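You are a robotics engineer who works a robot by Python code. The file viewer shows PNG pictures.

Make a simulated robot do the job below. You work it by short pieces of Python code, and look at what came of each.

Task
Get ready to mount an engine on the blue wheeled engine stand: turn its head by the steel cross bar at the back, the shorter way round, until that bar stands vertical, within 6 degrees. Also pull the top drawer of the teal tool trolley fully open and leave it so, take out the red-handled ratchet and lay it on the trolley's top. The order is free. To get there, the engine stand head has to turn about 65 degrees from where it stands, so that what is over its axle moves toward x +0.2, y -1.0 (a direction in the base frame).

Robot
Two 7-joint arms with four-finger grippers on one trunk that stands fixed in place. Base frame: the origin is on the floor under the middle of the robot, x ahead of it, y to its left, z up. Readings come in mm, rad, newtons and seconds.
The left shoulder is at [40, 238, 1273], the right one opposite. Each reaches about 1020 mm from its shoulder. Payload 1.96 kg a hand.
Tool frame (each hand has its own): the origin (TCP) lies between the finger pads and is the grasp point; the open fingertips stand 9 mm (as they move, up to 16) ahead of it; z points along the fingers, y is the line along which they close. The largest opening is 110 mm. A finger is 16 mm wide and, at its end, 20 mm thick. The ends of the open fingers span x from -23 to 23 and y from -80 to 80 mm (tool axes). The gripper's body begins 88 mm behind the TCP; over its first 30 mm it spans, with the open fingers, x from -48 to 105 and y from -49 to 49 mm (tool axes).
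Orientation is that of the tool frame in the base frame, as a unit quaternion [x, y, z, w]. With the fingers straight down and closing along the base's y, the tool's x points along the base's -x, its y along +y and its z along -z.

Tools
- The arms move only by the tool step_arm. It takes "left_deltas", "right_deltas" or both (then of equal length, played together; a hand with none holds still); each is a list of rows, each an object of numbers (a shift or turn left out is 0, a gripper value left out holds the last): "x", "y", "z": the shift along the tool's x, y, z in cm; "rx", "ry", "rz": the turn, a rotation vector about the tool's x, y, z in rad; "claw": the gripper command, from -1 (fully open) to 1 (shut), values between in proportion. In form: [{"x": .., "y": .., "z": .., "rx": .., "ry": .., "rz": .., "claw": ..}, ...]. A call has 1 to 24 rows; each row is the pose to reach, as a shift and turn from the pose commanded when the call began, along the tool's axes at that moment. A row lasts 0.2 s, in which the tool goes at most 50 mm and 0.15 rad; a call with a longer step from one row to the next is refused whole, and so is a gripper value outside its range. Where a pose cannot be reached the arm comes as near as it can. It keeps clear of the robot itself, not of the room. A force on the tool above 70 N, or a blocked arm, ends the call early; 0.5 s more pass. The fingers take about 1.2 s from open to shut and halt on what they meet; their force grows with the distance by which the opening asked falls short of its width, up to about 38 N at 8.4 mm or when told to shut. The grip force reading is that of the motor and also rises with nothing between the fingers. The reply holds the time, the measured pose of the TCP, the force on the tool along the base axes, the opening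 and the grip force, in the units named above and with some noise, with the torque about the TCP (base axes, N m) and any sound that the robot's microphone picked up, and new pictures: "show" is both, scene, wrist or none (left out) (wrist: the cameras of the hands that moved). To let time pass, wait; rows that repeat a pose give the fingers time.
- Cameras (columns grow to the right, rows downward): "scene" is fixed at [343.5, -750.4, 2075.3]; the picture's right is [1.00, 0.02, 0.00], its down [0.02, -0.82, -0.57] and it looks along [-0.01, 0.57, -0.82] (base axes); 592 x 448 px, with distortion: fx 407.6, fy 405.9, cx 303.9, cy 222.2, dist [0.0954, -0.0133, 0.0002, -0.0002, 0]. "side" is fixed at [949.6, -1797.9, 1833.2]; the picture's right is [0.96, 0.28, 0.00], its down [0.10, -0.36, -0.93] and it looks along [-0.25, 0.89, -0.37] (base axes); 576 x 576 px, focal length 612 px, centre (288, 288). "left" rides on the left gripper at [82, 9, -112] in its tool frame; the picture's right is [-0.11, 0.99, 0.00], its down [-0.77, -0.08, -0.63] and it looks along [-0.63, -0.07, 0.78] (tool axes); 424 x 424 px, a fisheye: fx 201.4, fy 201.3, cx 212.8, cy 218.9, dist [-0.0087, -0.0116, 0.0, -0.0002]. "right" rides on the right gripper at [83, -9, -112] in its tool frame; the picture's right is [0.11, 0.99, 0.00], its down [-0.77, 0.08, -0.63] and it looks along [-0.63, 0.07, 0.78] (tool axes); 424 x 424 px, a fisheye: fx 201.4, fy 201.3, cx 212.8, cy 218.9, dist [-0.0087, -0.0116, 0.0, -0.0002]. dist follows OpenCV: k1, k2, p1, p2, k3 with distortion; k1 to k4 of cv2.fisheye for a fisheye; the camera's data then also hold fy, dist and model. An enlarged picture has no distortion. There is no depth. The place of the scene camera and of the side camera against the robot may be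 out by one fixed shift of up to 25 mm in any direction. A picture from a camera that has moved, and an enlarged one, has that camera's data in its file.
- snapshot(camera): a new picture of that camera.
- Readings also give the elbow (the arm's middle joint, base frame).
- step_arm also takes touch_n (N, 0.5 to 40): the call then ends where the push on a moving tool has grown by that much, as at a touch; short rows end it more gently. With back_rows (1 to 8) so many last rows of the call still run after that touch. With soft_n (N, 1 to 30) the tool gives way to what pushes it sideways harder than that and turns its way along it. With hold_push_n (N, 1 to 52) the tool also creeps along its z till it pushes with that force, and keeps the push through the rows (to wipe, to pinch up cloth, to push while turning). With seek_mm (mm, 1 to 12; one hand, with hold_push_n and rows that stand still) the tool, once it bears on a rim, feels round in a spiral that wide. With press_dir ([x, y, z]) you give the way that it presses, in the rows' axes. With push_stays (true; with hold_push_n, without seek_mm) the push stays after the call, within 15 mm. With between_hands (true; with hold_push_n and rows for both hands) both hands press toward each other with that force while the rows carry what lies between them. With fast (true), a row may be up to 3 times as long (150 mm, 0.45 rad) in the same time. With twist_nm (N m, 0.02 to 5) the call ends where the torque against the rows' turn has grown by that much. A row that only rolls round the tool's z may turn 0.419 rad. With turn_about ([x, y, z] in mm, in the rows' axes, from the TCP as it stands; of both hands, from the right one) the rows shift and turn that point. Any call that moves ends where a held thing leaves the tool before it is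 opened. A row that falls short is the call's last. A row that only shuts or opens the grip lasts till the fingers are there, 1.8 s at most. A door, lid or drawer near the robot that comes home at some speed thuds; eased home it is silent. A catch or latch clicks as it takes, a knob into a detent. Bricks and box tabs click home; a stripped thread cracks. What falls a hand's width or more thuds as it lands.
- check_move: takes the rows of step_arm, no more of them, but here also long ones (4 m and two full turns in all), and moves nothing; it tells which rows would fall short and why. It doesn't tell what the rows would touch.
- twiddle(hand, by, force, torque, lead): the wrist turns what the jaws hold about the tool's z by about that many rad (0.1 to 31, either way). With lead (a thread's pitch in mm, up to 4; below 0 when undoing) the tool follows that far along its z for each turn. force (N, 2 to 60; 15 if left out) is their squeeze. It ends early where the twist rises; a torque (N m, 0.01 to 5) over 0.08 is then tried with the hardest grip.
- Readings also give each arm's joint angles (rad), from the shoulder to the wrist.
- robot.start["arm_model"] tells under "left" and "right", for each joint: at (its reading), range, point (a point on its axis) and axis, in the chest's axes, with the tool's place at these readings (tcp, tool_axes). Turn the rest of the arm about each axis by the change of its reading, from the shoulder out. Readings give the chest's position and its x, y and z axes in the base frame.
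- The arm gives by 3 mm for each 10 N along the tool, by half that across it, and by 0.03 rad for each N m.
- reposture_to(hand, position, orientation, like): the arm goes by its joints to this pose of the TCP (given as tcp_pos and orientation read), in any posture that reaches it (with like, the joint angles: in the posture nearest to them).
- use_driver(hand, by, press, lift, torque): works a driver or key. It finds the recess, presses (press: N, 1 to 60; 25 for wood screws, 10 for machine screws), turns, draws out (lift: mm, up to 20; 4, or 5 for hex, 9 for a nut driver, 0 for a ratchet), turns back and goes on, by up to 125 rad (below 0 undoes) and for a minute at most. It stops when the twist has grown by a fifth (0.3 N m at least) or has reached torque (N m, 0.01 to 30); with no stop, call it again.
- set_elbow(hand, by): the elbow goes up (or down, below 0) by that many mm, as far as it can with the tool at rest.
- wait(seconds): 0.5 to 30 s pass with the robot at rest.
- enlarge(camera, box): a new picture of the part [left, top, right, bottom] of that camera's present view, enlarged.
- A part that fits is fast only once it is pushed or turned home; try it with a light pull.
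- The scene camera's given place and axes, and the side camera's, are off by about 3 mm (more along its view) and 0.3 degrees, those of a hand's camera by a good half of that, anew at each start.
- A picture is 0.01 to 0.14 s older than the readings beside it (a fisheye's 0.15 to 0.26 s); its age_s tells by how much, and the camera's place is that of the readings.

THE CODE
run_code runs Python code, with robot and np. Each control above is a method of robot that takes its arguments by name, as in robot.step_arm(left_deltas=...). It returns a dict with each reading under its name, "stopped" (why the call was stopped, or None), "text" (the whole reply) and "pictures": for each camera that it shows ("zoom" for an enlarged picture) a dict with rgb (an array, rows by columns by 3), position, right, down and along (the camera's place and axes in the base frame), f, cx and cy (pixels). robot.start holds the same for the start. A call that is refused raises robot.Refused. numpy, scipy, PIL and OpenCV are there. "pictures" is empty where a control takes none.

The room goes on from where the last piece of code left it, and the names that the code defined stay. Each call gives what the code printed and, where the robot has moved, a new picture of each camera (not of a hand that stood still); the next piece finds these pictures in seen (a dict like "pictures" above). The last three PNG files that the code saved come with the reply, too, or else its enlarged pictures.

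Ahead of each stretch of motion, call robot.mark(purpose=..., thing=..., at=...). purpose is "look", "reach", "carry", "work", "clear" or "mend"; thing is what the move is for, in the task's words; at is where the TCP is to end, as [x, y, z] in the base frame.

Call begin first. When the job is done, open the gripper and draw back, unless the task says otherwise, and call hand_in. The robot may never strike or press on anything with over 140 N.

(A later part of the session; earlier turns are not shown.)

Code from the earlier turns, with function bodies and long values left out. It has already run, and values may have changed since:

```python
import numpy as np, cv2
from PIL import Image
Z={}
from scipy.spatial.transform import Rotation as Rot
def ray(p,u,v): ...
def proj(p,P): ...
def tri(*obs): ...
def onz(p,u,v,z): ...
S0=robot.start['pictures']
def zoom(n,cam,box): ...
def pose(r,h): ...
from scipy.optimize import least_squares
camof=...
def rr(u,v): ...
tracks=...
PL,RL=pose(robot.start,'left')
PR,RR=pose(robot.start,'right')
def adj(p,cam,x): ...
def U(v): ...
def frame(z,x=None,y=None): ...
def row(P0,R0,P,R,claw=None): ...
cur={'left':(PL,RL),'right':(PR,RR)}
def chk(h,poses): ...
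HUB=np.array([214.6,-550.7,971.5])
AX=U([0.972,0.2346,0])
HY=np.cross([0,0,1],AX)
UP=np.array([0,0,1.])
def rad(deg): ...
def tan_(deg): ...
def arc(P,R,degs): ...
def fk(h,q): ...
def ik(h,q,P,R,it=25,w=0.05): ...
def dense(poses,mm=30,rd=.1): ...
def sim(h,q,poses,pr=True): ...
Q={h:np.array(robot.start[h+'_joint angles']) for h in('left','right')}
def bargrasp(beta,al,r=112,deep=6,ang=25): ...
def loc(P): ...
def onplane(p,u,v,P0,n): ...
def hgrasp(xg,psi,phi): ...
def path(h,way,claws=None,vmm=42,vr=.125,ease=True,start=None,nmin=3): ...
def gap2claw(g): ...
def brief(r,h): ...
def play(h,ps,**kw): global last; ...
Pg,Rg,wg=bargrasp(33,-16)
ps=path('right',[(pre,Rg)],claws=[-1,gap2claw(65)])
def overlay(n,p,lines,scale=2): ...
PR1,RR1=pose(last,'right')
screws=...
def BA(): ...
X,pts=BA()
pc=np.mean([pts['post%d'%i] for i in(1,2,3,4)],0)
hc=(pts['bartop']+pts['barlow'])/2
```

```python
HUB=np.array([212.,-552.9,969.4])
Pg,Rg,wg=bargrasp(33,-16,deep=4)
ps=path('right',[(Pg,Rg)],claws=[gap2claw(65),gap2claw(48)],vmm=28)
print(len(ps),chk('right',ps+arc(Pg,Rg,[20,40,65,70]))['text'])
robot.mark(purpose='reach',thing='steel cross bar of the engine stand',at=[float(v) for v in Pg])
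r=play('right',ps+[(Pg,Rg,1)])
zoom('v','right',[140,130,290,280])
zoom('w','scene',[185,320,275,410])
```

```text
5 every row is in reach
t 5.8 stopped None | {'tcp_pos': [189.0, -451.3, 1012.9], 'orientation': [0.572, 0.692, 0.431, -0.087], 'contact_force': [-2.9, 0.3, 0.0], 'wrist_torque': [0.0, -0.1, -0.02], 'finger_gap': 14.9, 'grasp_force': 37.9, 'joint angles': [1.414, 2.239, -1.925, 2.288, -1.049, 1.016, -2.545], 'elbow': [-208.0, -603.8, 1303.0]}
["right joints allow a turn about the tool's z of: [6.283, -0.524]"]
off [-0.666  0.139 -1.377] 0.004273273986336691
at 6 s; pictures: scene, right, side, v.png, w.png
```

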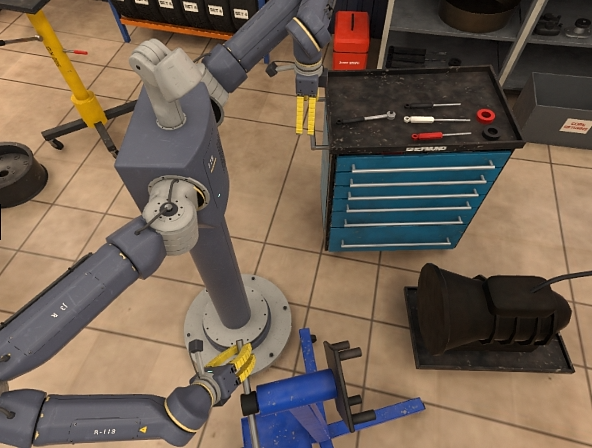

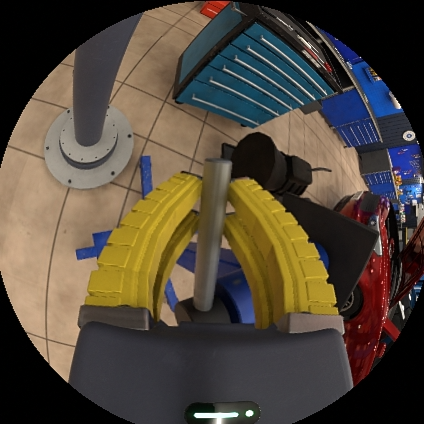

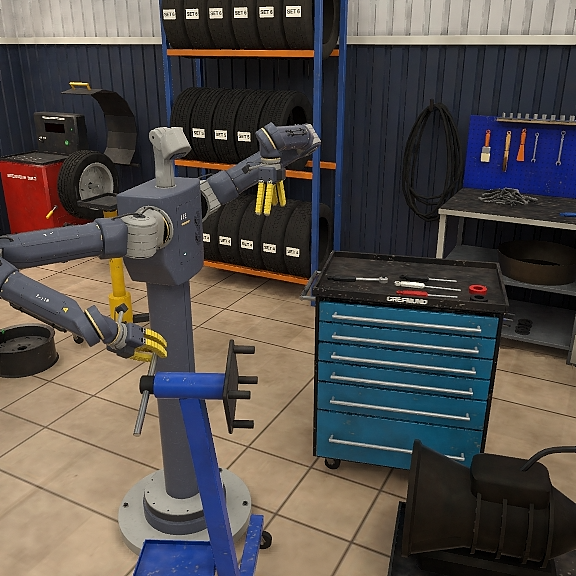

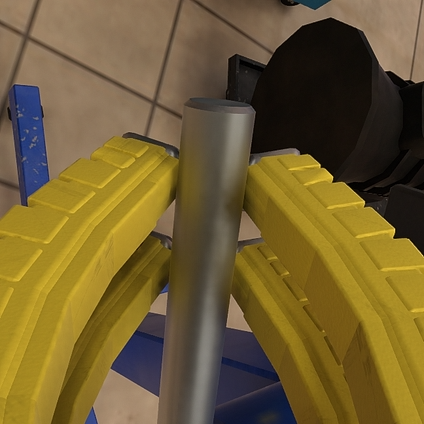

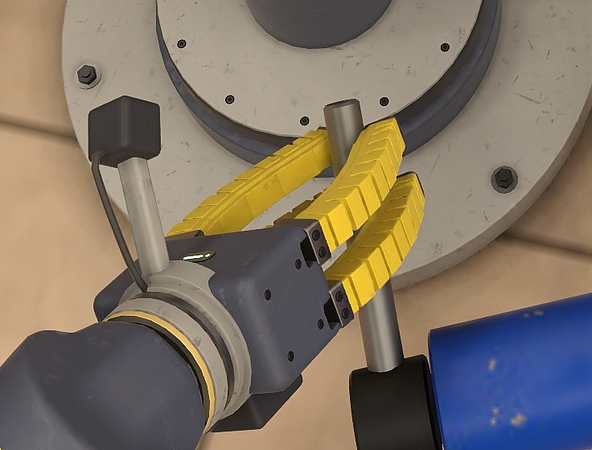

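```python
n=18;w=np.array([min(1,(i+1)/3,(n-i)/3) for i in range(n)]);degs=65*np.cumsum(w)/w.sum()
ps=arc(Pg,Rg,degs)
robot.mark(purpose='work',thing='engine stand head, by its steel cross bar',at=[float(v) for v in ps[-1][0]])
r=play('right',ps)
zoom('a2','side',[105,310,275,480]);camof['a2']='side'
zoom('b2','scene',[220,320,380,448]);camof['b2']='scene'
zoom('v2','right',[140,130,290,280])
```

```text
t 9.8 stopped None | {'tcp_pos': [209.9, -546.2, 1080.0], 'orientation': [0.493, 0.353, 0.65, -0.457], 'contact_force': [-6.7, 7.9, -2.8], 'wrist_torque': [-0.09, -0.13, -0.07], 'finger_gap': 14.4, 'grasp_force': 37.7, 'joint angles': [1.77, 2.023, -2.356, 1.663, -0.599, 2.053, -2.855], 'elbow': [-125.7, -646.9, 1216.3]}
["right joints allow a turn about the tool's z of: [6.283, -0.873]"]
off [-3.379  3.074 -2.503] 0.014698419465790341
at 10 s; pictures: scene, right, side, a2.png, b2.png, v2.png
```

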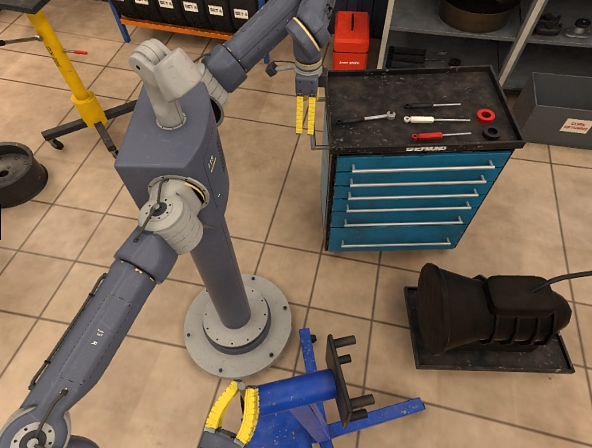

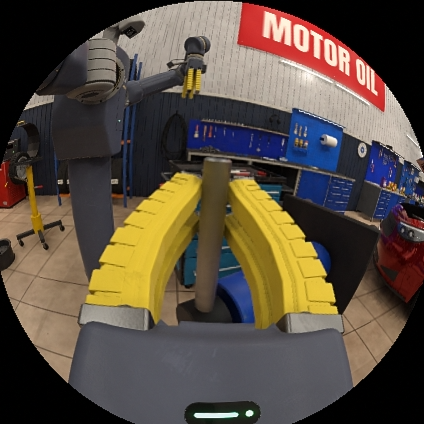

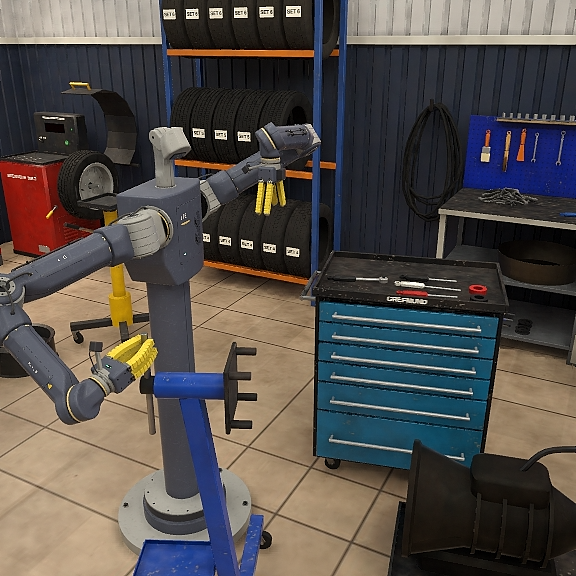

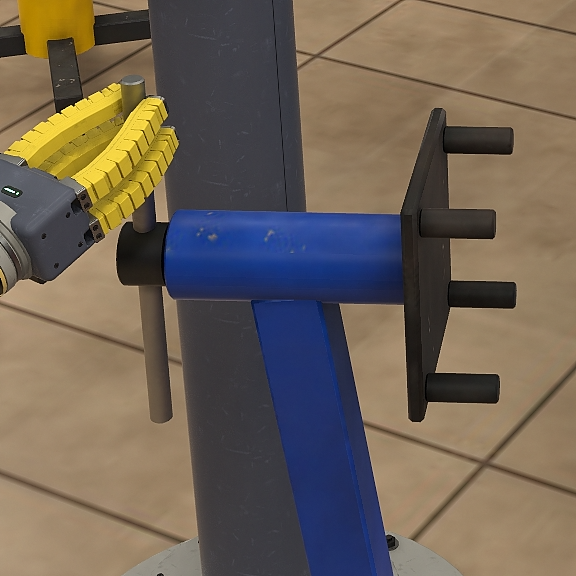

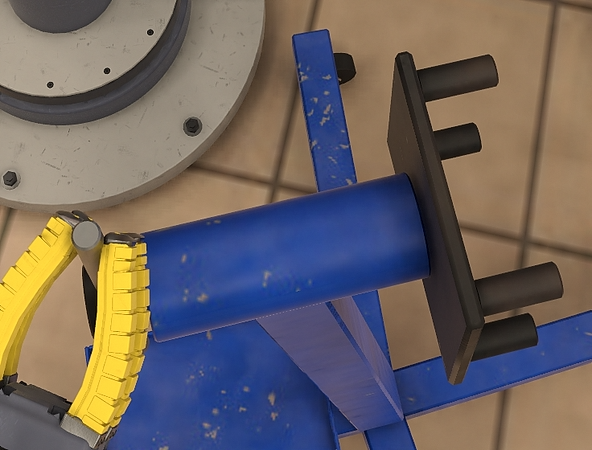

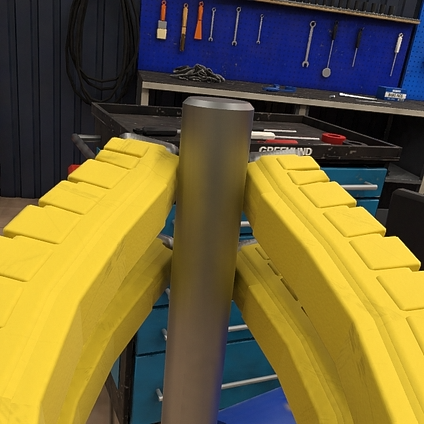

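```python
C={k:adj(Z[k],camof[k],X) for k in camof}
def angof(P): d=P-HUB;return np.degrees(np.arctan2(d[2],d@HY))
for n,a,b in[('bar top',(133,80),(87,234)),('p',(512,141),(494,70)),('p',(494,224),(559,279)),('p',(515,294),(478,136)),('p',(498,389),(533,328))]:
    P,e=tri((C['a2'],*a),(C['b2'],*b));print(n,P,e,angof(P))
Pe,Re=cur['right'];we=-Re.apply([0,0,1]);print(we)
```

```text
bar top [ 210.769 -546.025 1115.637] [0.0, 0.0] 87.27055816589508
p [ 467.93  -416.903 1035.217] [0.1, 0.1] 42.37013387933184
p [ 500.509 -552.498 1040.592] [0.6, 0.6] 133.39009969096497
p [ 469.31  -421.97   897.321] [0.1, 0.1] -47.131906237971755
p [ 501.28  -556.934  900.54 ] [0.1, 0.1] -136.19437957709485
[-0.32  -0.907 -0.276]
at 10 s; pictures: none, as the robot has not moved
```

```python
Pend=Pe+125*we+np.array([0,0,100])
ps=[(Pe,Re,gap2claw(60))]+path('right',[(Pe+45*we+[0,0,20],Re),(Pend,Rot.from_rotvec(-AX*.25)*Re)],claws=[gap2claw(60),gap2claw(75),-1],vmm=35)
print(len(ps),chk('right',ps)['text'])
robot.mark(purpose='clear',thing='steel cross bar of the engine stand',at=[float(v) for v in Pend])
r=play('right',ps)
zoom('a3','side',[105,310,275,480]);camof['a3']='side'
zoom('b3','scene',[220,320,380,448]);camof['b3']='scene'
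zoom('e3','scene',[320,130,400,200]);camof['e3']='scene'
```

```text
7 every row is in reach
t 12.7 stopped None | {'tcp_pos': [171.9, -662.5, 1148.2], 'orientation': [0.525, 0.436, 0.621, -0.386], 'contact_force': [0.2, -0.2, -0.1], 'wrist_torque': [0.01, -0.01, -0.03], 'finger_gap': 109.7, 'grasp_force': 0.0, 'joint angles': [1.95, 2.103, -2.009, 1.349, -1.175, 2.557, -2.864], 'elbow': [-139.2, -638.8, 1186.6]}
["right joints allow a turn about the tool's z of: [6.283, -0.175]"]
off [-1.407  0.088  0.152] 0.0064236578106889675
at 13 s; pictures: scene, right, side, a3.png, b3.png, e3.png
```

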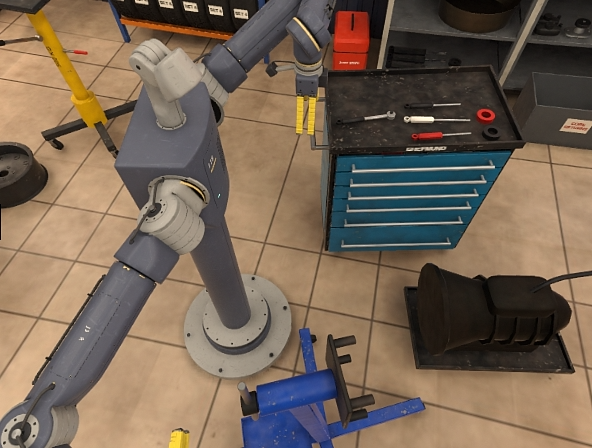

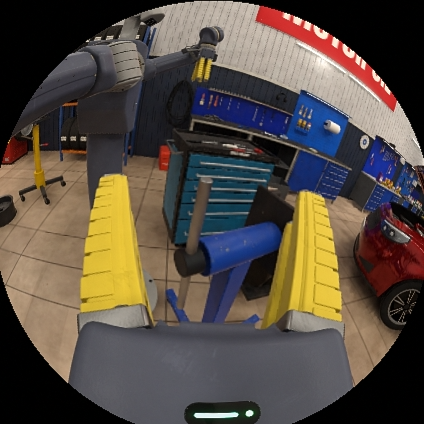

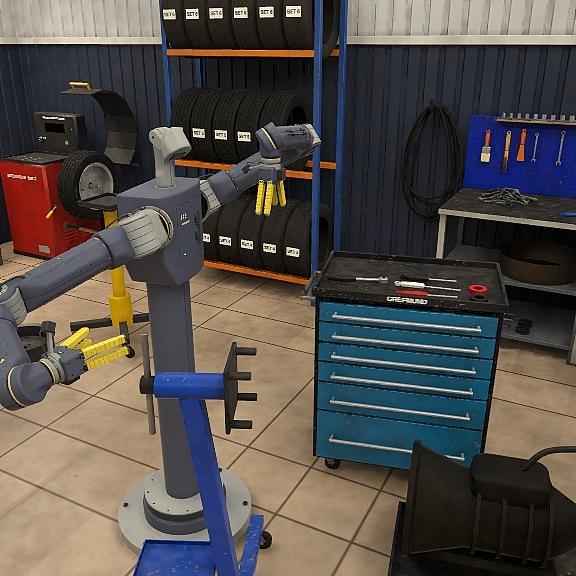

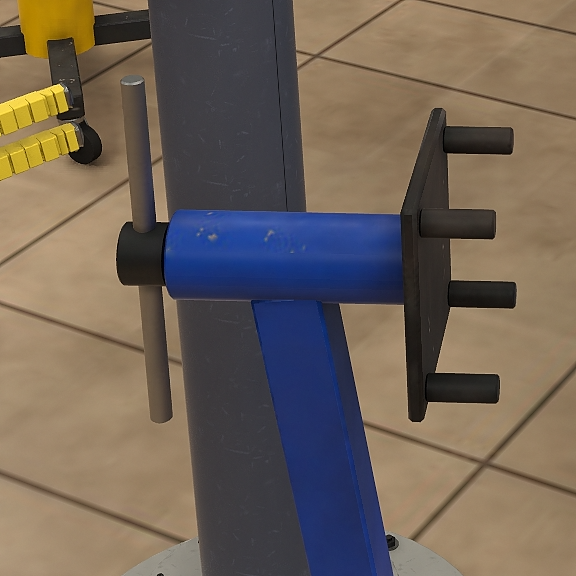

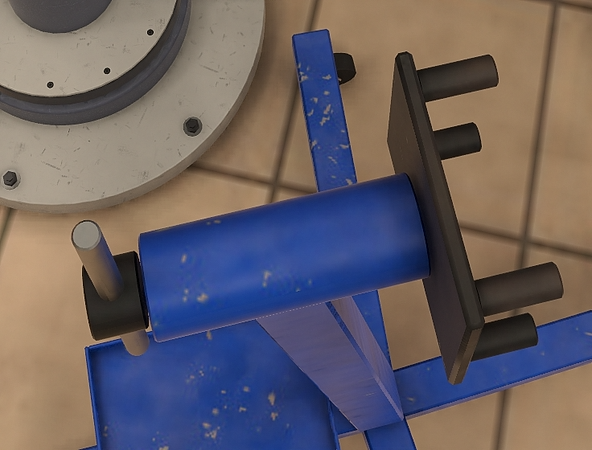

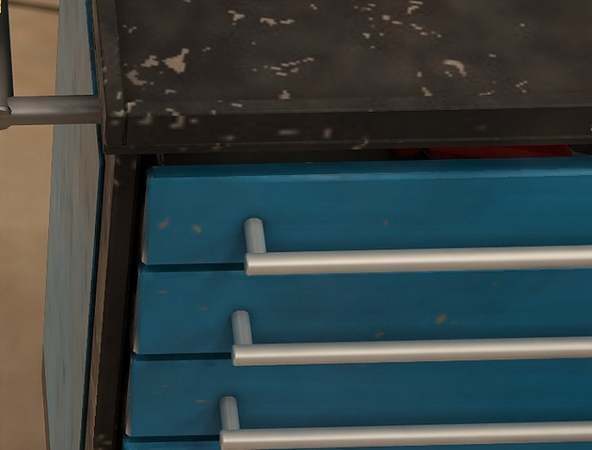

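```python
def toolcam(p,P,R):
    q=dict(p);q['position']=R.inv().apply(p['position']-P)
    for k in('right','down','along'):q[k]=R.inv().apply(p[k])
    return q
tc=toolcam(Z['v2'],np.array([209.9,-546.2,1080.0]),Rot.from_quat([0.493,0.353,0.65,-0.457]))
print('gap 14')
for uv in[(247,162),(252,151),(298,150),(315,158),(360,195),(424,255),(179,152),(172,145),(122,133),(106,142),(60,178),(0,228)]: print(uv,onplane(tc,*uv,np.array([22.5,0,0]),np.array([1.,0,0])))
tr=toolcam(S0['right'],PR,RR)
for uv in[(178,175),(150,198),(120,230),(100,262),(85,305)]: print(uv,onplane(tr,*uv,np.array([22.5,0,0]),np.array([1.,0,0])))
print('gap 65')
tc=toolcam(Z['p'],PR1,RR1)
for uv in[(255,630),(235,603),(150,595),(115,625),(50,700),(0,778),(635,680),(660,648),(745,648),(785,700),(848,790)]: print(uv,onplane(tc,uv[0]/2,uv[1]/2,np.array([22.5,0,0]),np.array([1.,0,0])))
tracks['hL'].append(('e3',246,264));tracks['postL'].append(('e3',253,226))
tracks['hR'].append(('o',291,244))
zoom('x','right',[175,130,285,200]);camof['x']='right'
C={k:adj(Z[k],camof[k],X) for k in camof}
overlay('x',C['x'],[pts['hL'],pts['hR']],3)
```

```text
gap 14
(247, 162) [22.5    8.305  3.681]
(252, 151) [22.5   10.08  10.077]
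(298, 150) [22.5   23.021 13.309]
(315, 158) [22.5   27.092  9.544]
(360, 195) [22.5   35.192 -7.604]
(424, 255) [ 22.5    43.439 -29.652]
(179, 152) [22.5   -9.202  5.583]
(172, 145) [ 22.5   -11.174   9.094]
(122, 133) [ 22.5   -24.706  13.233]
(106, 142) [ 22.5   -28.026   7.229]
(60, 178) [ 22.5   -35.363 -12.255]
(0, 228) [ 22.5   -42.316 -32.481]
(178, 175) [ 22.5   -23.308   4.757]
(150, 198) [ 22.5   -34.535 -24.166]
(120, 230) [ 22.5   -42.206 -50.865]
(100, 262) [ 22.5   -44.614 -69.873]
(85, 305) [ 22.5   -43.833 -89.204]
gap 65
(255, 630) [ 22.5   -32.256   0.4  ]
(235, 603) [ 22.5   -37.136   9.108]
(150, 595) [ 22.5   -51.004   9.036]
(115, 625) [ 22.5   -53.11   -2.232]
(50, 700) [ 22.5  -54.59 -24.18]
(0, 778) [ 22.5   -53.884 -40.997]
(635, 680) [22.5   28.309 -4.276]
(660, 648) [22.5   35.013  7.602]
(745, 648) [22.5   50.985 10.719]
(785, 700) [22.5   52.282 -6.213]
(848, 790) [ 22.5    53.091 -29.123]
at 13 s; pictures: x.png
```

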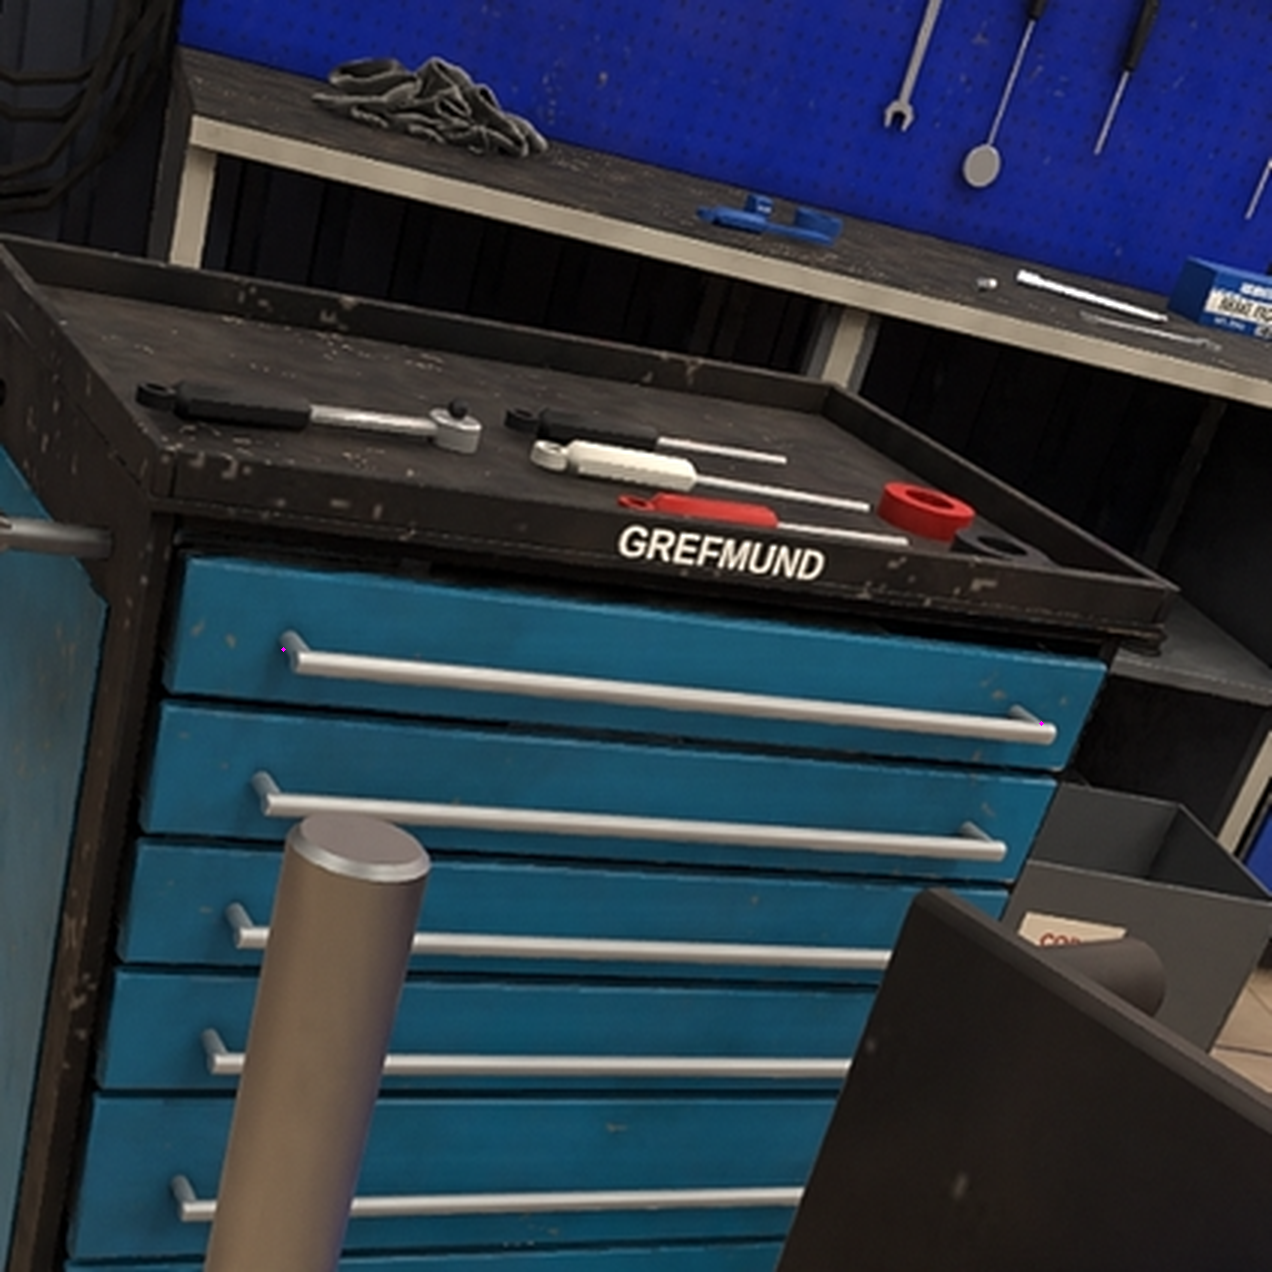

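```python
def adj(p,cam,x):
    q=dict(p);i=['side','scene','right','left'].index(cam)
    M=np.c_[p['right'],p['down'],p['along']]
    r=Rot.from_rotvec(M@x[3+6*i:6+6*i]*np.pi/180)
    q['position']=p['position']+M@x[6+6*i:9+6*i]+(x[:3] if i<2 else 0)
    for k in('right','down','along'): q[k]=r.apply(p[k])
    return q
tracks['hL'].append(('x',296/3,661/3));tracks['hR'].append(('x',1051/3,732/3))
tracks['redtip'].append(('x',906/3,541/3));tracks['whtip'].append(('x',868/3,507/3));tracks['blktip'].append(('x',785/3,459/3));tracks['rhead'].append(('x',457/3,404/3))
tracks['bartop2']=[('x',360/3,841/3),('a3',133,80),('b3',86,235)]
X,pts=BA()
HD=U(pts['hR']-pts['hL']);print(HD);HD[2]=0;HD=U(HD);IN=np.cross(UP,HD)
Ph,Rh,zh=hgrasp(585,0,28)
ps=path('left',[(Ph-55*zh,Rh)],claws=[-1,gap2claw(34)])
print(len(ps),chk('left',ps+[(Ph,Rh)]+[(Ph-IN*s,hgrasp(585,0,f)[1]) for s,f in[(100,33),(200,38),(300,43),(340,45),(380,48),(420,53)]])['text'])
sim('left',Q['left'],[p[:2] for p in ps[3::4]]+[(Ph,Rh)]+[(Ph-IN*s,hgrasp(585,0,f)[1]) for s,f in[(100,33),(200,38),(300,43),(340,45),(380,48),(420,53)]])
```

```text
cost 27.162458199361843 shift [  4.682  -5.126 -25.343] [  14.346   44.913 -132.842 -109.05 ]
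[[ 0.06  -0.013  0.146 -0.043 -2.641 -2.79 ]
 [-0.198  0.055  0.321 -0.242  1.217  4.257]
 [ 0.087 -0.256  0.071  1.173 -0.333 -1.369]
 [ 0.098 -0.019 -0.061 -0.5   -1.386 -0.334]]
bartop [ 179.782 -421.878 1031.875]
barlow [ 242.337 -683.665  905.974]
hL [523.089 338.352 812.371]
postL [529.344 370.837 812.477]
rhead [684.751 574.38  908.858]
rend [468.771 526.522 900.264]
redend [762.764 446.003 900.169]
redtip [982.508 459.748 898.89 ]
whend [743.586 542.628 901.163]
whtip [994.797 535.357 898.656]
blktip [975.902 632.754 898.564]
redtape [1060.328  566.085  902.832]
hR [1079.172  358.435  815.181]
hub [ 210.192 -552.919  968.511]
post1 [ 476.839 -454.206 1060.589]
post2 [ 462.851 -397.718  935.117]
post3 [ 506.154 -577.803 1002.474]
post4 [ 492.203 -520.925  876.149]
bartop2 [ 209.807 -546.821 1118.125]
[ 0.1  2.1  0.2  0.1 -0.3  0.2  1.  -1.4 -0.7  0.1 -0.2  0.3  0.5  0.2
 -0.3 -0.4 -0.2  0.1  0.1  0.   0.6  1.   0.1 -0.4  0.4 -0.3 -0.5 -0.7
  0.   0.  -0.3 -0.4 -0.1  0.2 -1.1 -0.1  0.5 -1.   0.1  0.1 -0.3  0.2
  0.2  0.8 -0.3  0.2  0.3 -0.3 -0.6  0.5  0.5  0.  -0.4  0.4  0.3  0.
 -0.4  0.4  0.5  0.5  0.2 -0.2 -0.1 -0.1 -0.6 -0.3 -0.1 -0.1  0.   0.3
 -0.5  0.3  0.5 -0.3  0.1  1.1  0.  -0.   0.2  0.1 -0.  -0.5 -0.1 -0.3
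 -0.   0.1  0.1 -0.1 -0.5 -0.3 -0.2 -0.4  0.4  0.3 -0.9 -0.2 -0.4  1.1
 -0.2 -0.  -1.   0.2  0.4 -0.  -0.5 -0.1  0.2 -0.  -0.1  0.1  0.1 -0.
 -0.1  0.   0.2 -0.  -0.1  0.1  0.3 -0.1 -0.2  0.1  0.2 -0.1 -0.2  0.1
  0.3  1.  -0.6 -1.6  0.  -0.5 -0.3 -0.2 -0.3  0.1 -0.2 -0.3  0.  -0.1
  0.  -0.3  0.2 -0.2  0.  -0.4 -0.1  0.   0.2 -0.3  0.2 -0.5  0.4 -0.3
 -0.   0.1 -0.1 -0.  -0.   0.1  0.   0.2  0.1  0.2  0.1  0.3  0.1  0.2
 -0.   0.2]
[0.999 0.036 0.005]
15 left hand would fall short: row 22 (row 22: the arm would meet the robot's body; short by 17.0 mm and 0.035 rad; no clear posture reaches the last pose from here; it does with the tool turned by [-0.175, -0.157, -0.105] rad about the base axes)
   [ 2.04  0.56 -1.72  2.25 -1.87  2.05 -2.26] el [ 392.  445. 1447.] wr [ 402.  103. 1403.] err 0.0
   [ 1.93  0.41 -2.13  2.08 -2.14  2.01 -2.28] el [ 437.  388. 1404.] wr [ 475.   87. 1238.] err 0.0
   [ 1.7   0.21 -2.42  1.68 -2.29  2.01 -2.35] el [ 477.  308. 1306.] wr [ 551.   85. 1053.] err 0.0
   [ 1.47  0.18 -2.54  1.33 -2.42  1.99 -2.47] el [ 474.  299. 1201.] wr [592. 140. 919.] err 0.0
   [ 1.45  0.07 -2.44  1.26 -2.38  2.05 -2.49] el [ 477.  246. 1194.] wr [596.  50. 937.] err 0.0
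   [ 1.42 -0.07 -2.36  1.13 -2.33  2.07 -2.53] el [ 471.  182. 1185.] wr [599. -39. 953.] err 0.0
   [ 1.38 -0.24 -2.31  0.91 -2.28  2.08 -2.6 ] el [ 452.  111. 1169.] wr [ 602. -126.  968.] err 0.0
   [ 1.35 -0.31 -2.29  0.79 -2.27  2.09 -2.66] el [ 438.   79. 1160.] wr [ 603. -160.  974.] err 0.0
   [ 1.31 -0.39 -2.26  0.65 -2.27  2.08 -2.71] el [ 421.   48. 1150.] wr [ 604. -192.  982.] err 0.0
   [ 1.27 -0.4  -2.15  0.53 -2.33  2.06 -2.76] el [ 413.   40. 1138.] wr [ 620. -194.  990.] err 0.095
at 13 s; pictures: scene, side
```

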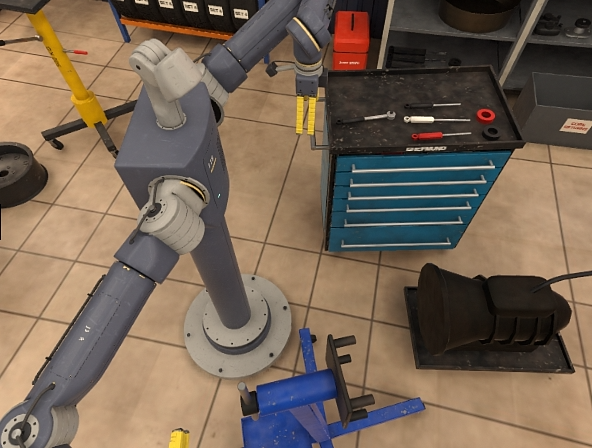

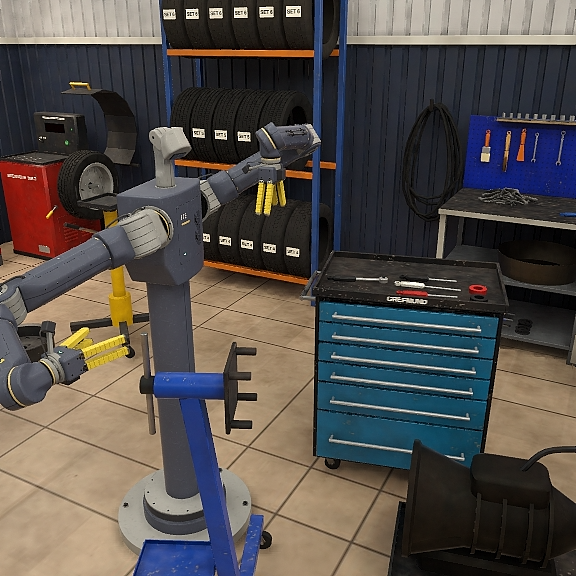

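```python
XG,PSI=568,4
Ph,Rh,zh=hgrasp(XG,PSI,28)
ps=path('left',[(Ph-45*zh,Rh)],claws=[-1,gap2claw(32)])
c=chk('left',ps+[(Ph,Rh)]+[(Ph-IN*s,hgrasp(XG,PSI,f)[1]) for s,f in[(100,33),(200,38),(300,43),(340,45),(380,48),(420,53)]])['text'];print(c)
assert 'short' not in chk('left',ps)['text']
robot.mark(purpose='reach',thing='handle of the top drawer',at=[float(v) for v in Ph])
r=play('left',ps)
zoom('l1','left',[140,110,290,260]);camof['l1']='left'
zoom('n1','side',[310,275,390,355]);camof['n1']='side'
zoom('e4','scene',[320,135,400,215]);camof['e4']='scene'
C={k:adj(Z[k],camof[k],X) for k in camof}
overlay('l1',C['l1'],[pts['hL'],pts['postL'],Ph,Ph+HD*50,Ph+HD*100],2)
overlay('n1',C['n1'],[pts['hL'],Ph],2);overlay('e4',C['e4'],[pts['hL'],Ph],2)
```

```text
every row is in reach
t 16.2 stopped None | {'tcp_pos': [565.8, 300.5, 835.3], 'orientation': [0.004, 0.856, 0.517, 0.021], 'contact_force': [0.4, -0.2, -0.1], 'wrist_torque': [0.02, 0.01, 0.0], 'finger_gap': 32.9, 'grasp_force': 3.8, 'joint angles': [1.518, 0.143, -2.531, 1.475, -2.468, 2.056, -2.384], 'elbow': [481.2, 282.8, 1220.3]}
["left joints allow a turn about the tool's z of: [0.524, -5.585]"]
off [-0.553  0.248  1.855] 0.005021904951215728
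at 16 s; pictures: scene, left, side, l1.png, n1.png, e4.png
```

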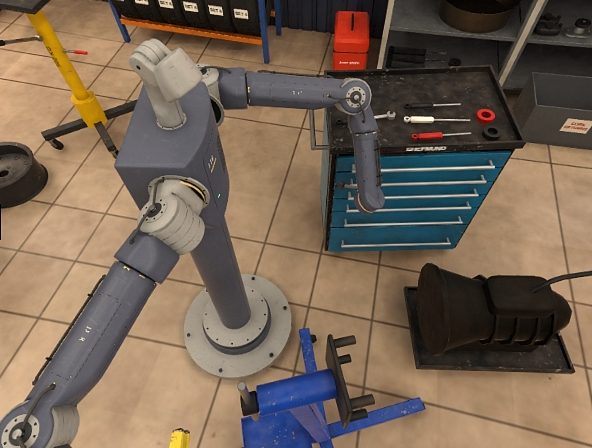

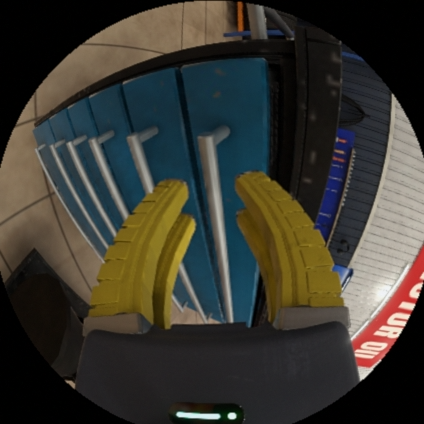

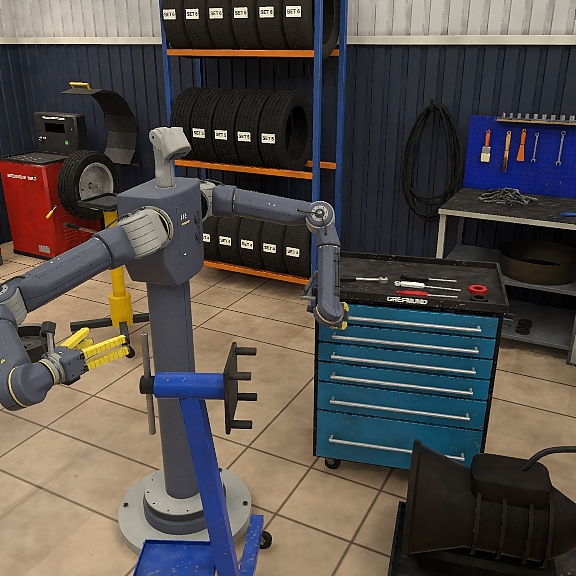

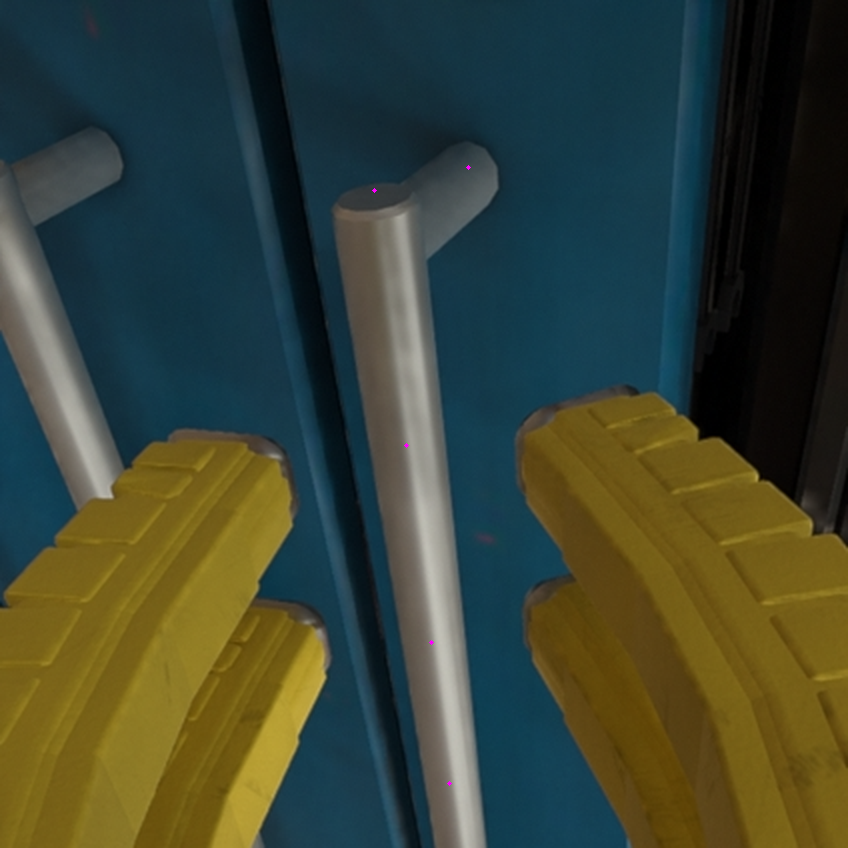

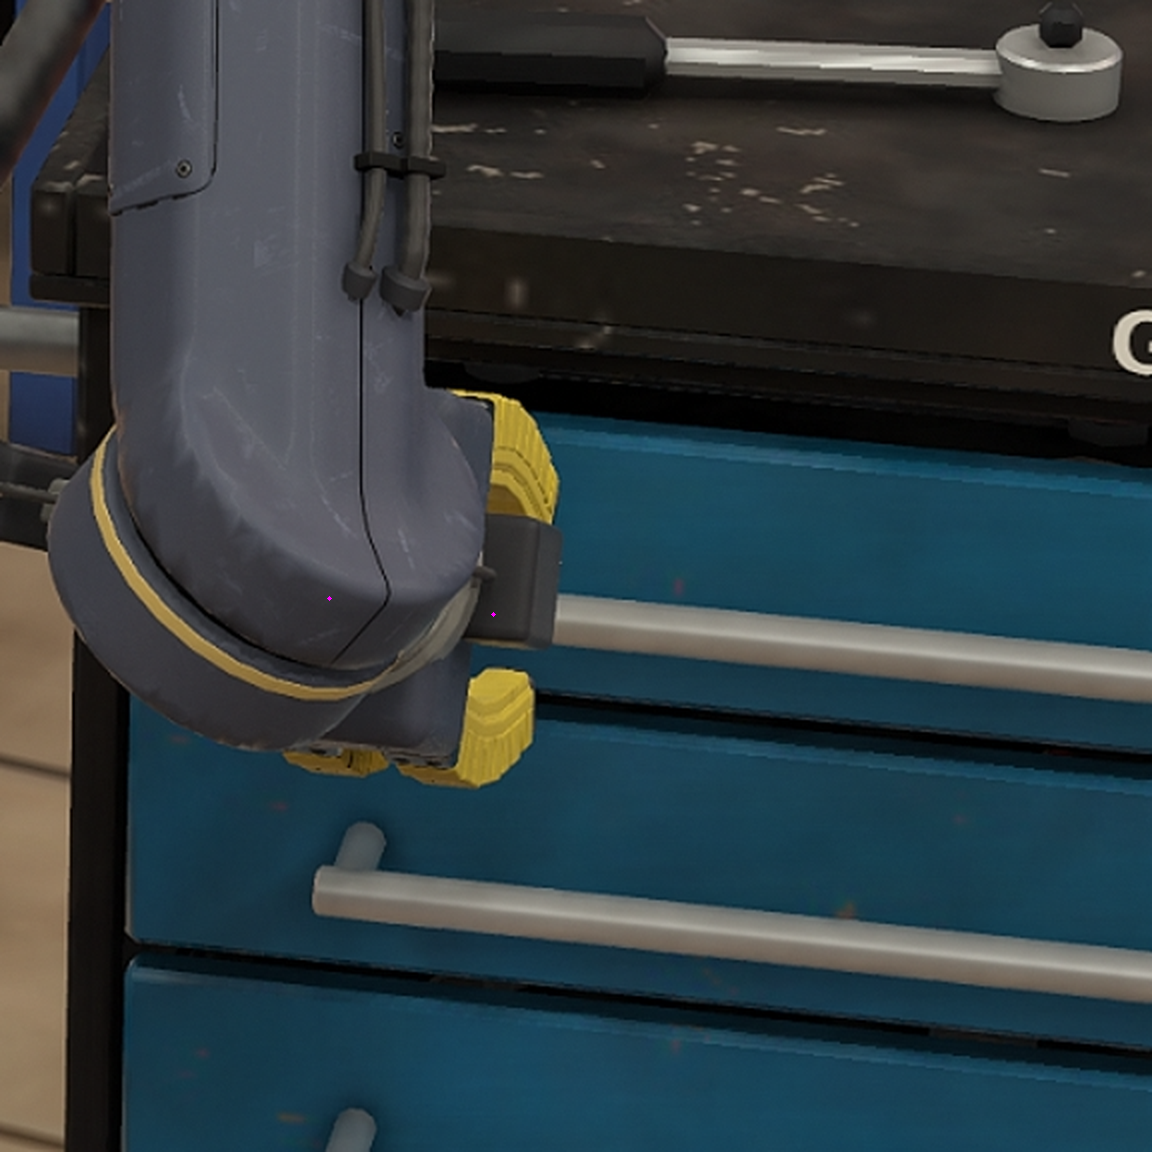

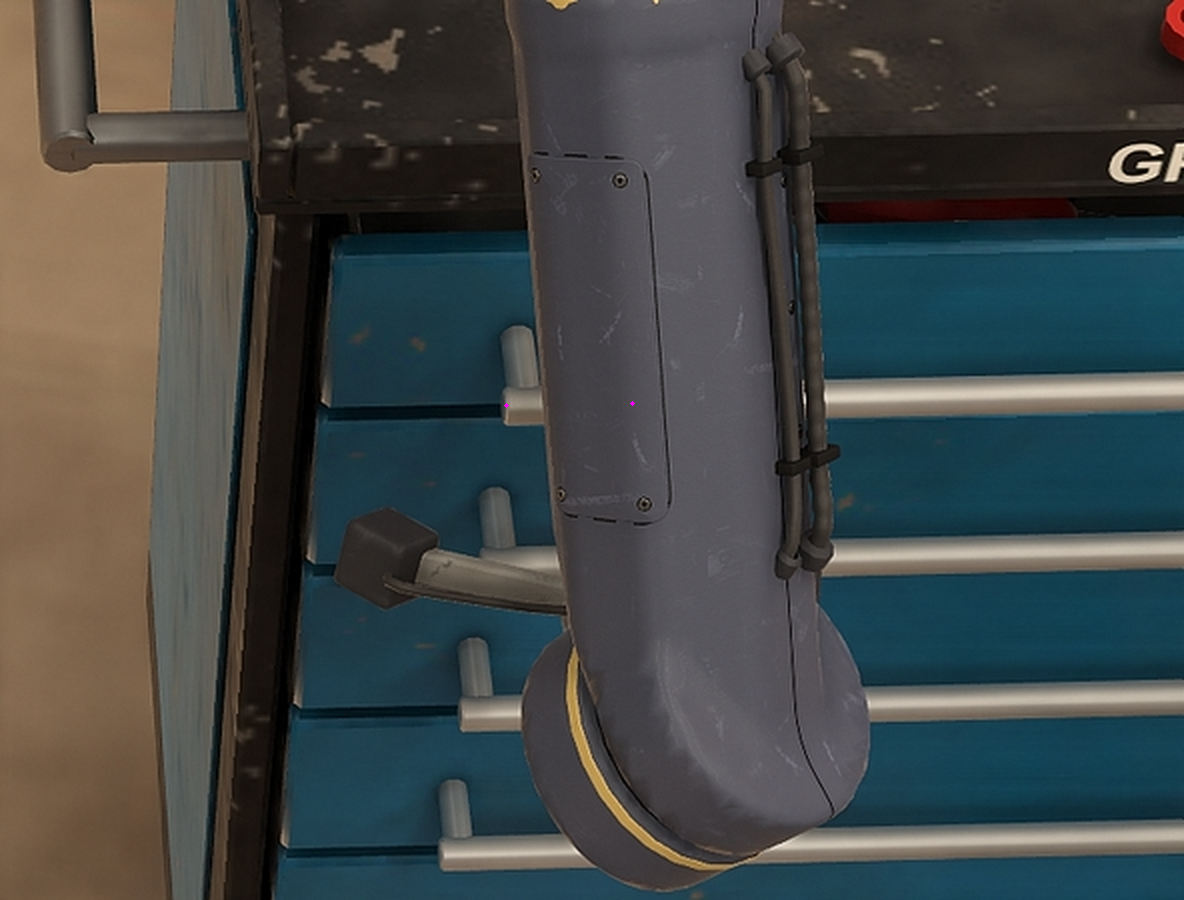

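```python
Pgh=Ph+2*zh+np.array([0,0,-1.5])
ps=path('left',[(Pgh,Rh)],vmm=22)
r=play('left',ps+[(Pgh,Rh,1)])
zoom('l2','left',[140,110,290,260])
```

```text
t 18.4 stopped None | {'tcp_pos': [566.8, 343.8, 807.7], 'orientation': [0.006, 0.857, 0.515, 0.017], 'contact_force': [-0.9, -0.1, -6.6], 'wrist_torque': [0.1, 0.18, -0.01], 'finger_gap': 0.6, 'grasp_force': 32.5, 'joint angles': [1.475, 0.199, -2.559, 1.438, -2.485, 1.983, -2.375], 'elbow': [472.0, 309.9, 1205.5]}
["left joints allow a turn about the tool's z of: [0.524, -5.585]"]
off [-1.336  2.059 -2.234] 0.010068274247465953
at 18 s; pictures: scene, left, side, l2.png
```

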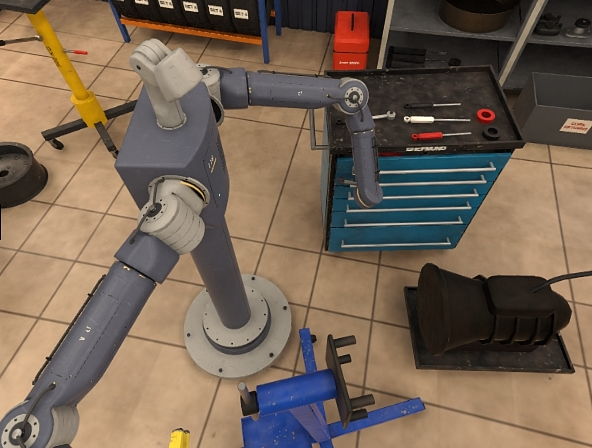

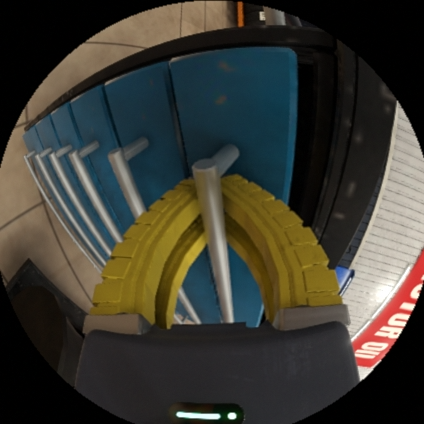

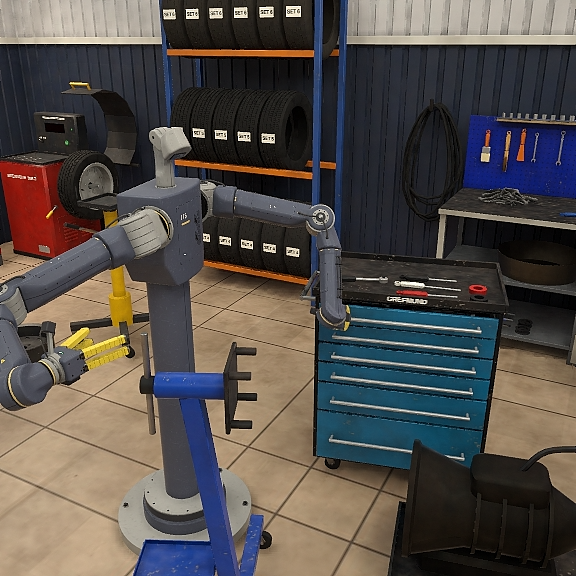

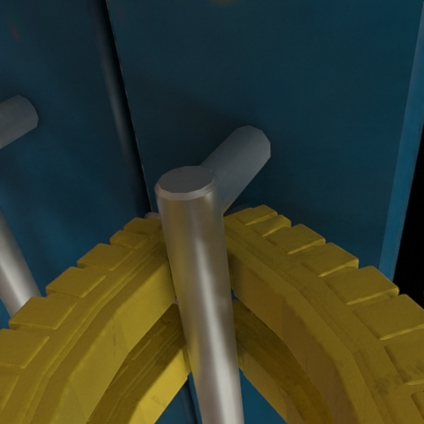

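```python
Pm,Rm=pose(last,'left')
E=onplane(adj(Z['l2'],'left',X),187,181,pts['hL']+HD*1,HD);print('bar end',E)
B=E+HD*((Pm-E)@HD);bt=Rm.inv().apply(B-Pm);print('bar in tool',bt)
dep=float(np.clip(-bt[2],9,16))
# pose for a drawer travel s (mm) and tilt f, turning about the handle
s0=float(-(Pgh-dep*zh-Ph)@IN);print(dep,s0)
def tilt(s): return float(np.interp(s,[s0,100,200,300,340,380,420],[28,32,37,42,44,48,53]))
def pull(s,f=None):
    P,R,z=hgrasp(XG,PSI,tilt(s) if f is None else f)
    return (P-IN*s+dep*z,R)
print(pull(s0)[0],Pgh)
ss=s0+np.cumsum([5,10,16,20,20,20,20,20,18,14,9])
ps=[pull(s) for s in ss]
print(chk('left',ps)['text'])
robot.mark(purpose='work',thing='top drawer of the tool trolley',at=[float(v) for v in pull(330)[0]])
r=play('left',ps)
zoom('e5','scene',[315,100,535,266]);camof['e5']='scene'
zoom('d5','side',[290,235,520,465]);camof['d5']='side'
```

```text
bar end [524.437 328.751 813.684]
bar in tool [ -1.     -1.059 -14.704]
14.703846639120282 11.189507173962902
[569.021 341.773 805.484] [568.136 341.741 809.934]
every row is in reach
t 20.9 stopped stopped in row 11 (left hand): the held thing left the tool; the commanded pose is now the measured one | {'tcp_pos': [573.7, 169.5, 805.2], 'orientation': [0.001, 0.891, 0.454, 0.025], 'contact_force': [-0.1, 1.1, 2.2], 'wrist_torque': [-0.02, -0.02, 0.04], 'finger_gap': 0.0, 'grasp_force': 30.6, 'joint angles': [1.433, -0.023, -2.396, 1.285, -2.395, 2.044, -2.41], 'elbow': [473.6, 205.0, 1184.2]}
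["left joints allow a turn about the tool's z of: [0.698, -5.585]", 'stopped in row 11 (left hand): the held thing left the tool; the commanded pose is now the measured one']
at 21 s; pictures: scene, left, side, e5.png, d5.png
```

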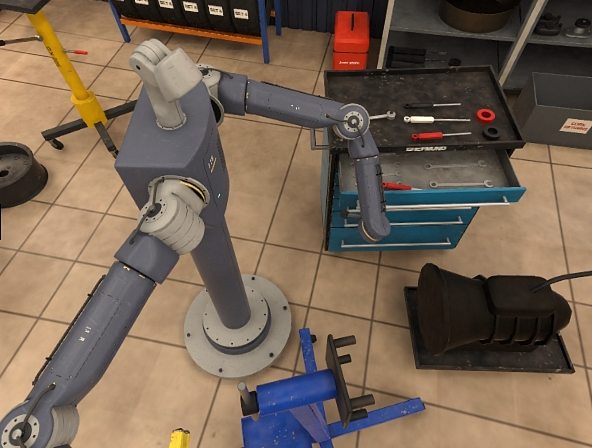

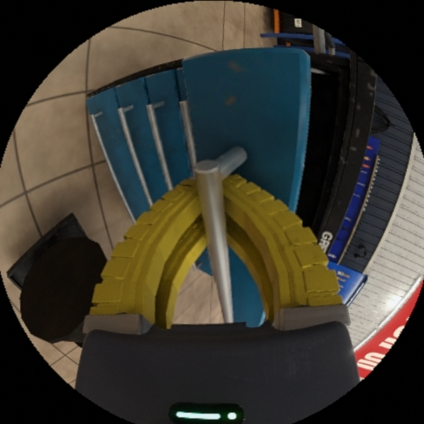

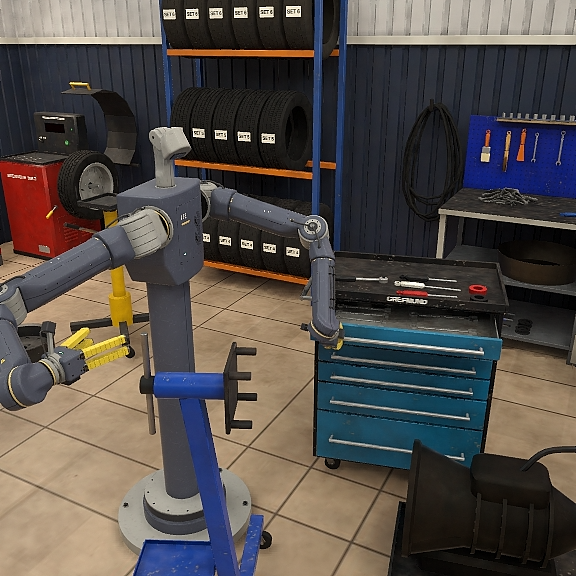

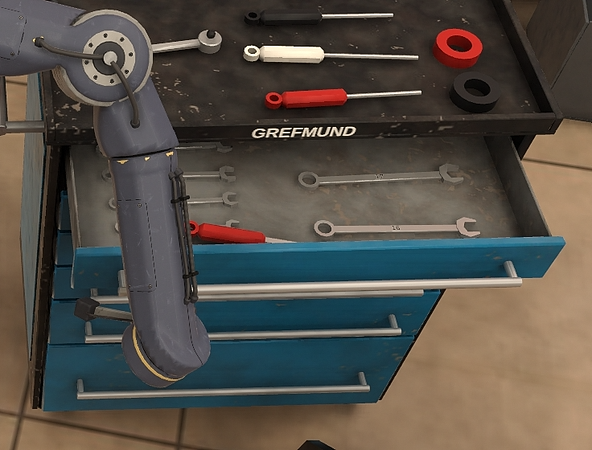

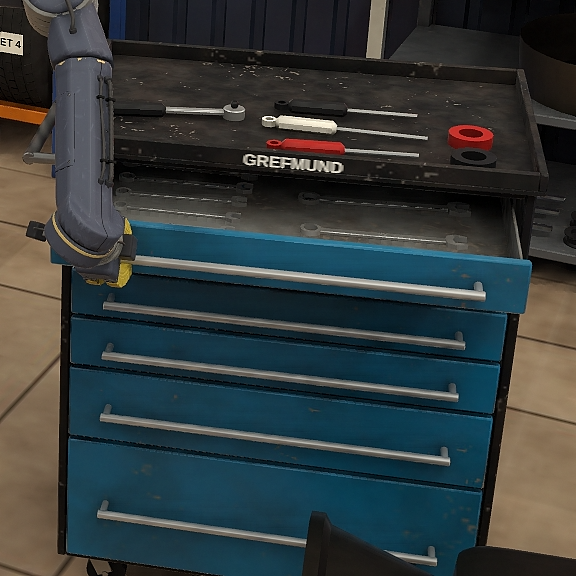

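```python
ps=[pull(s) for s in np.arange(192,415,10.)]
print(len(ps),chk('left',ps)['text'])
r=play('left',ps,touch_n=14)
def travel(r):
    Pm,Rm=pose(r,'left');return float(-(Pm+Rm.apply([0,0,-dep])-Ph)@IN)
print('travel',travel(r))
zoom('e6','scene',[315,100,555,282]);camof['e6']='scene'
zoom('d6','side',[290,235,520,465]);camof['d6']='side'
zoom('l3','left',[140,110,290,260])
```

```text
23 every row is in reach
t 28.4 stopped stopped in row 18 (left hand): the force on the tool changed by as much as was asked; the commanded pose now lies on the row's line, as far along as the tool got | {'tcp_pos': [582.8, 10.9, 800.6], 'orientation': [-0.006, 0.924, 0.382, 0.026], 'contact_force': [-0.7, 6.3, 2.9], 'wrist_torque': [-0.1, 0.01, 0.08], 'finger_gap': 0.0, 'grasp_force': 31.2, 'joint angles': [1.363, -0.265, -2.295, 0.956, -2.297, 2.026, -2.498], 'elbow': [447.8, 98.2, 1168.2]}
["left joints allow a turn about the tool's z of: [0.524, -5.76]", "stopped in row 18 (left hand): the force on the tool changed by as much as was asked; the commanded pose now lies on the row's line, as far along as the tool got"]
travel 339.743806803899
at 28 s; pictures: scene, left, side, e6.png, d6.png, l3.png
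```

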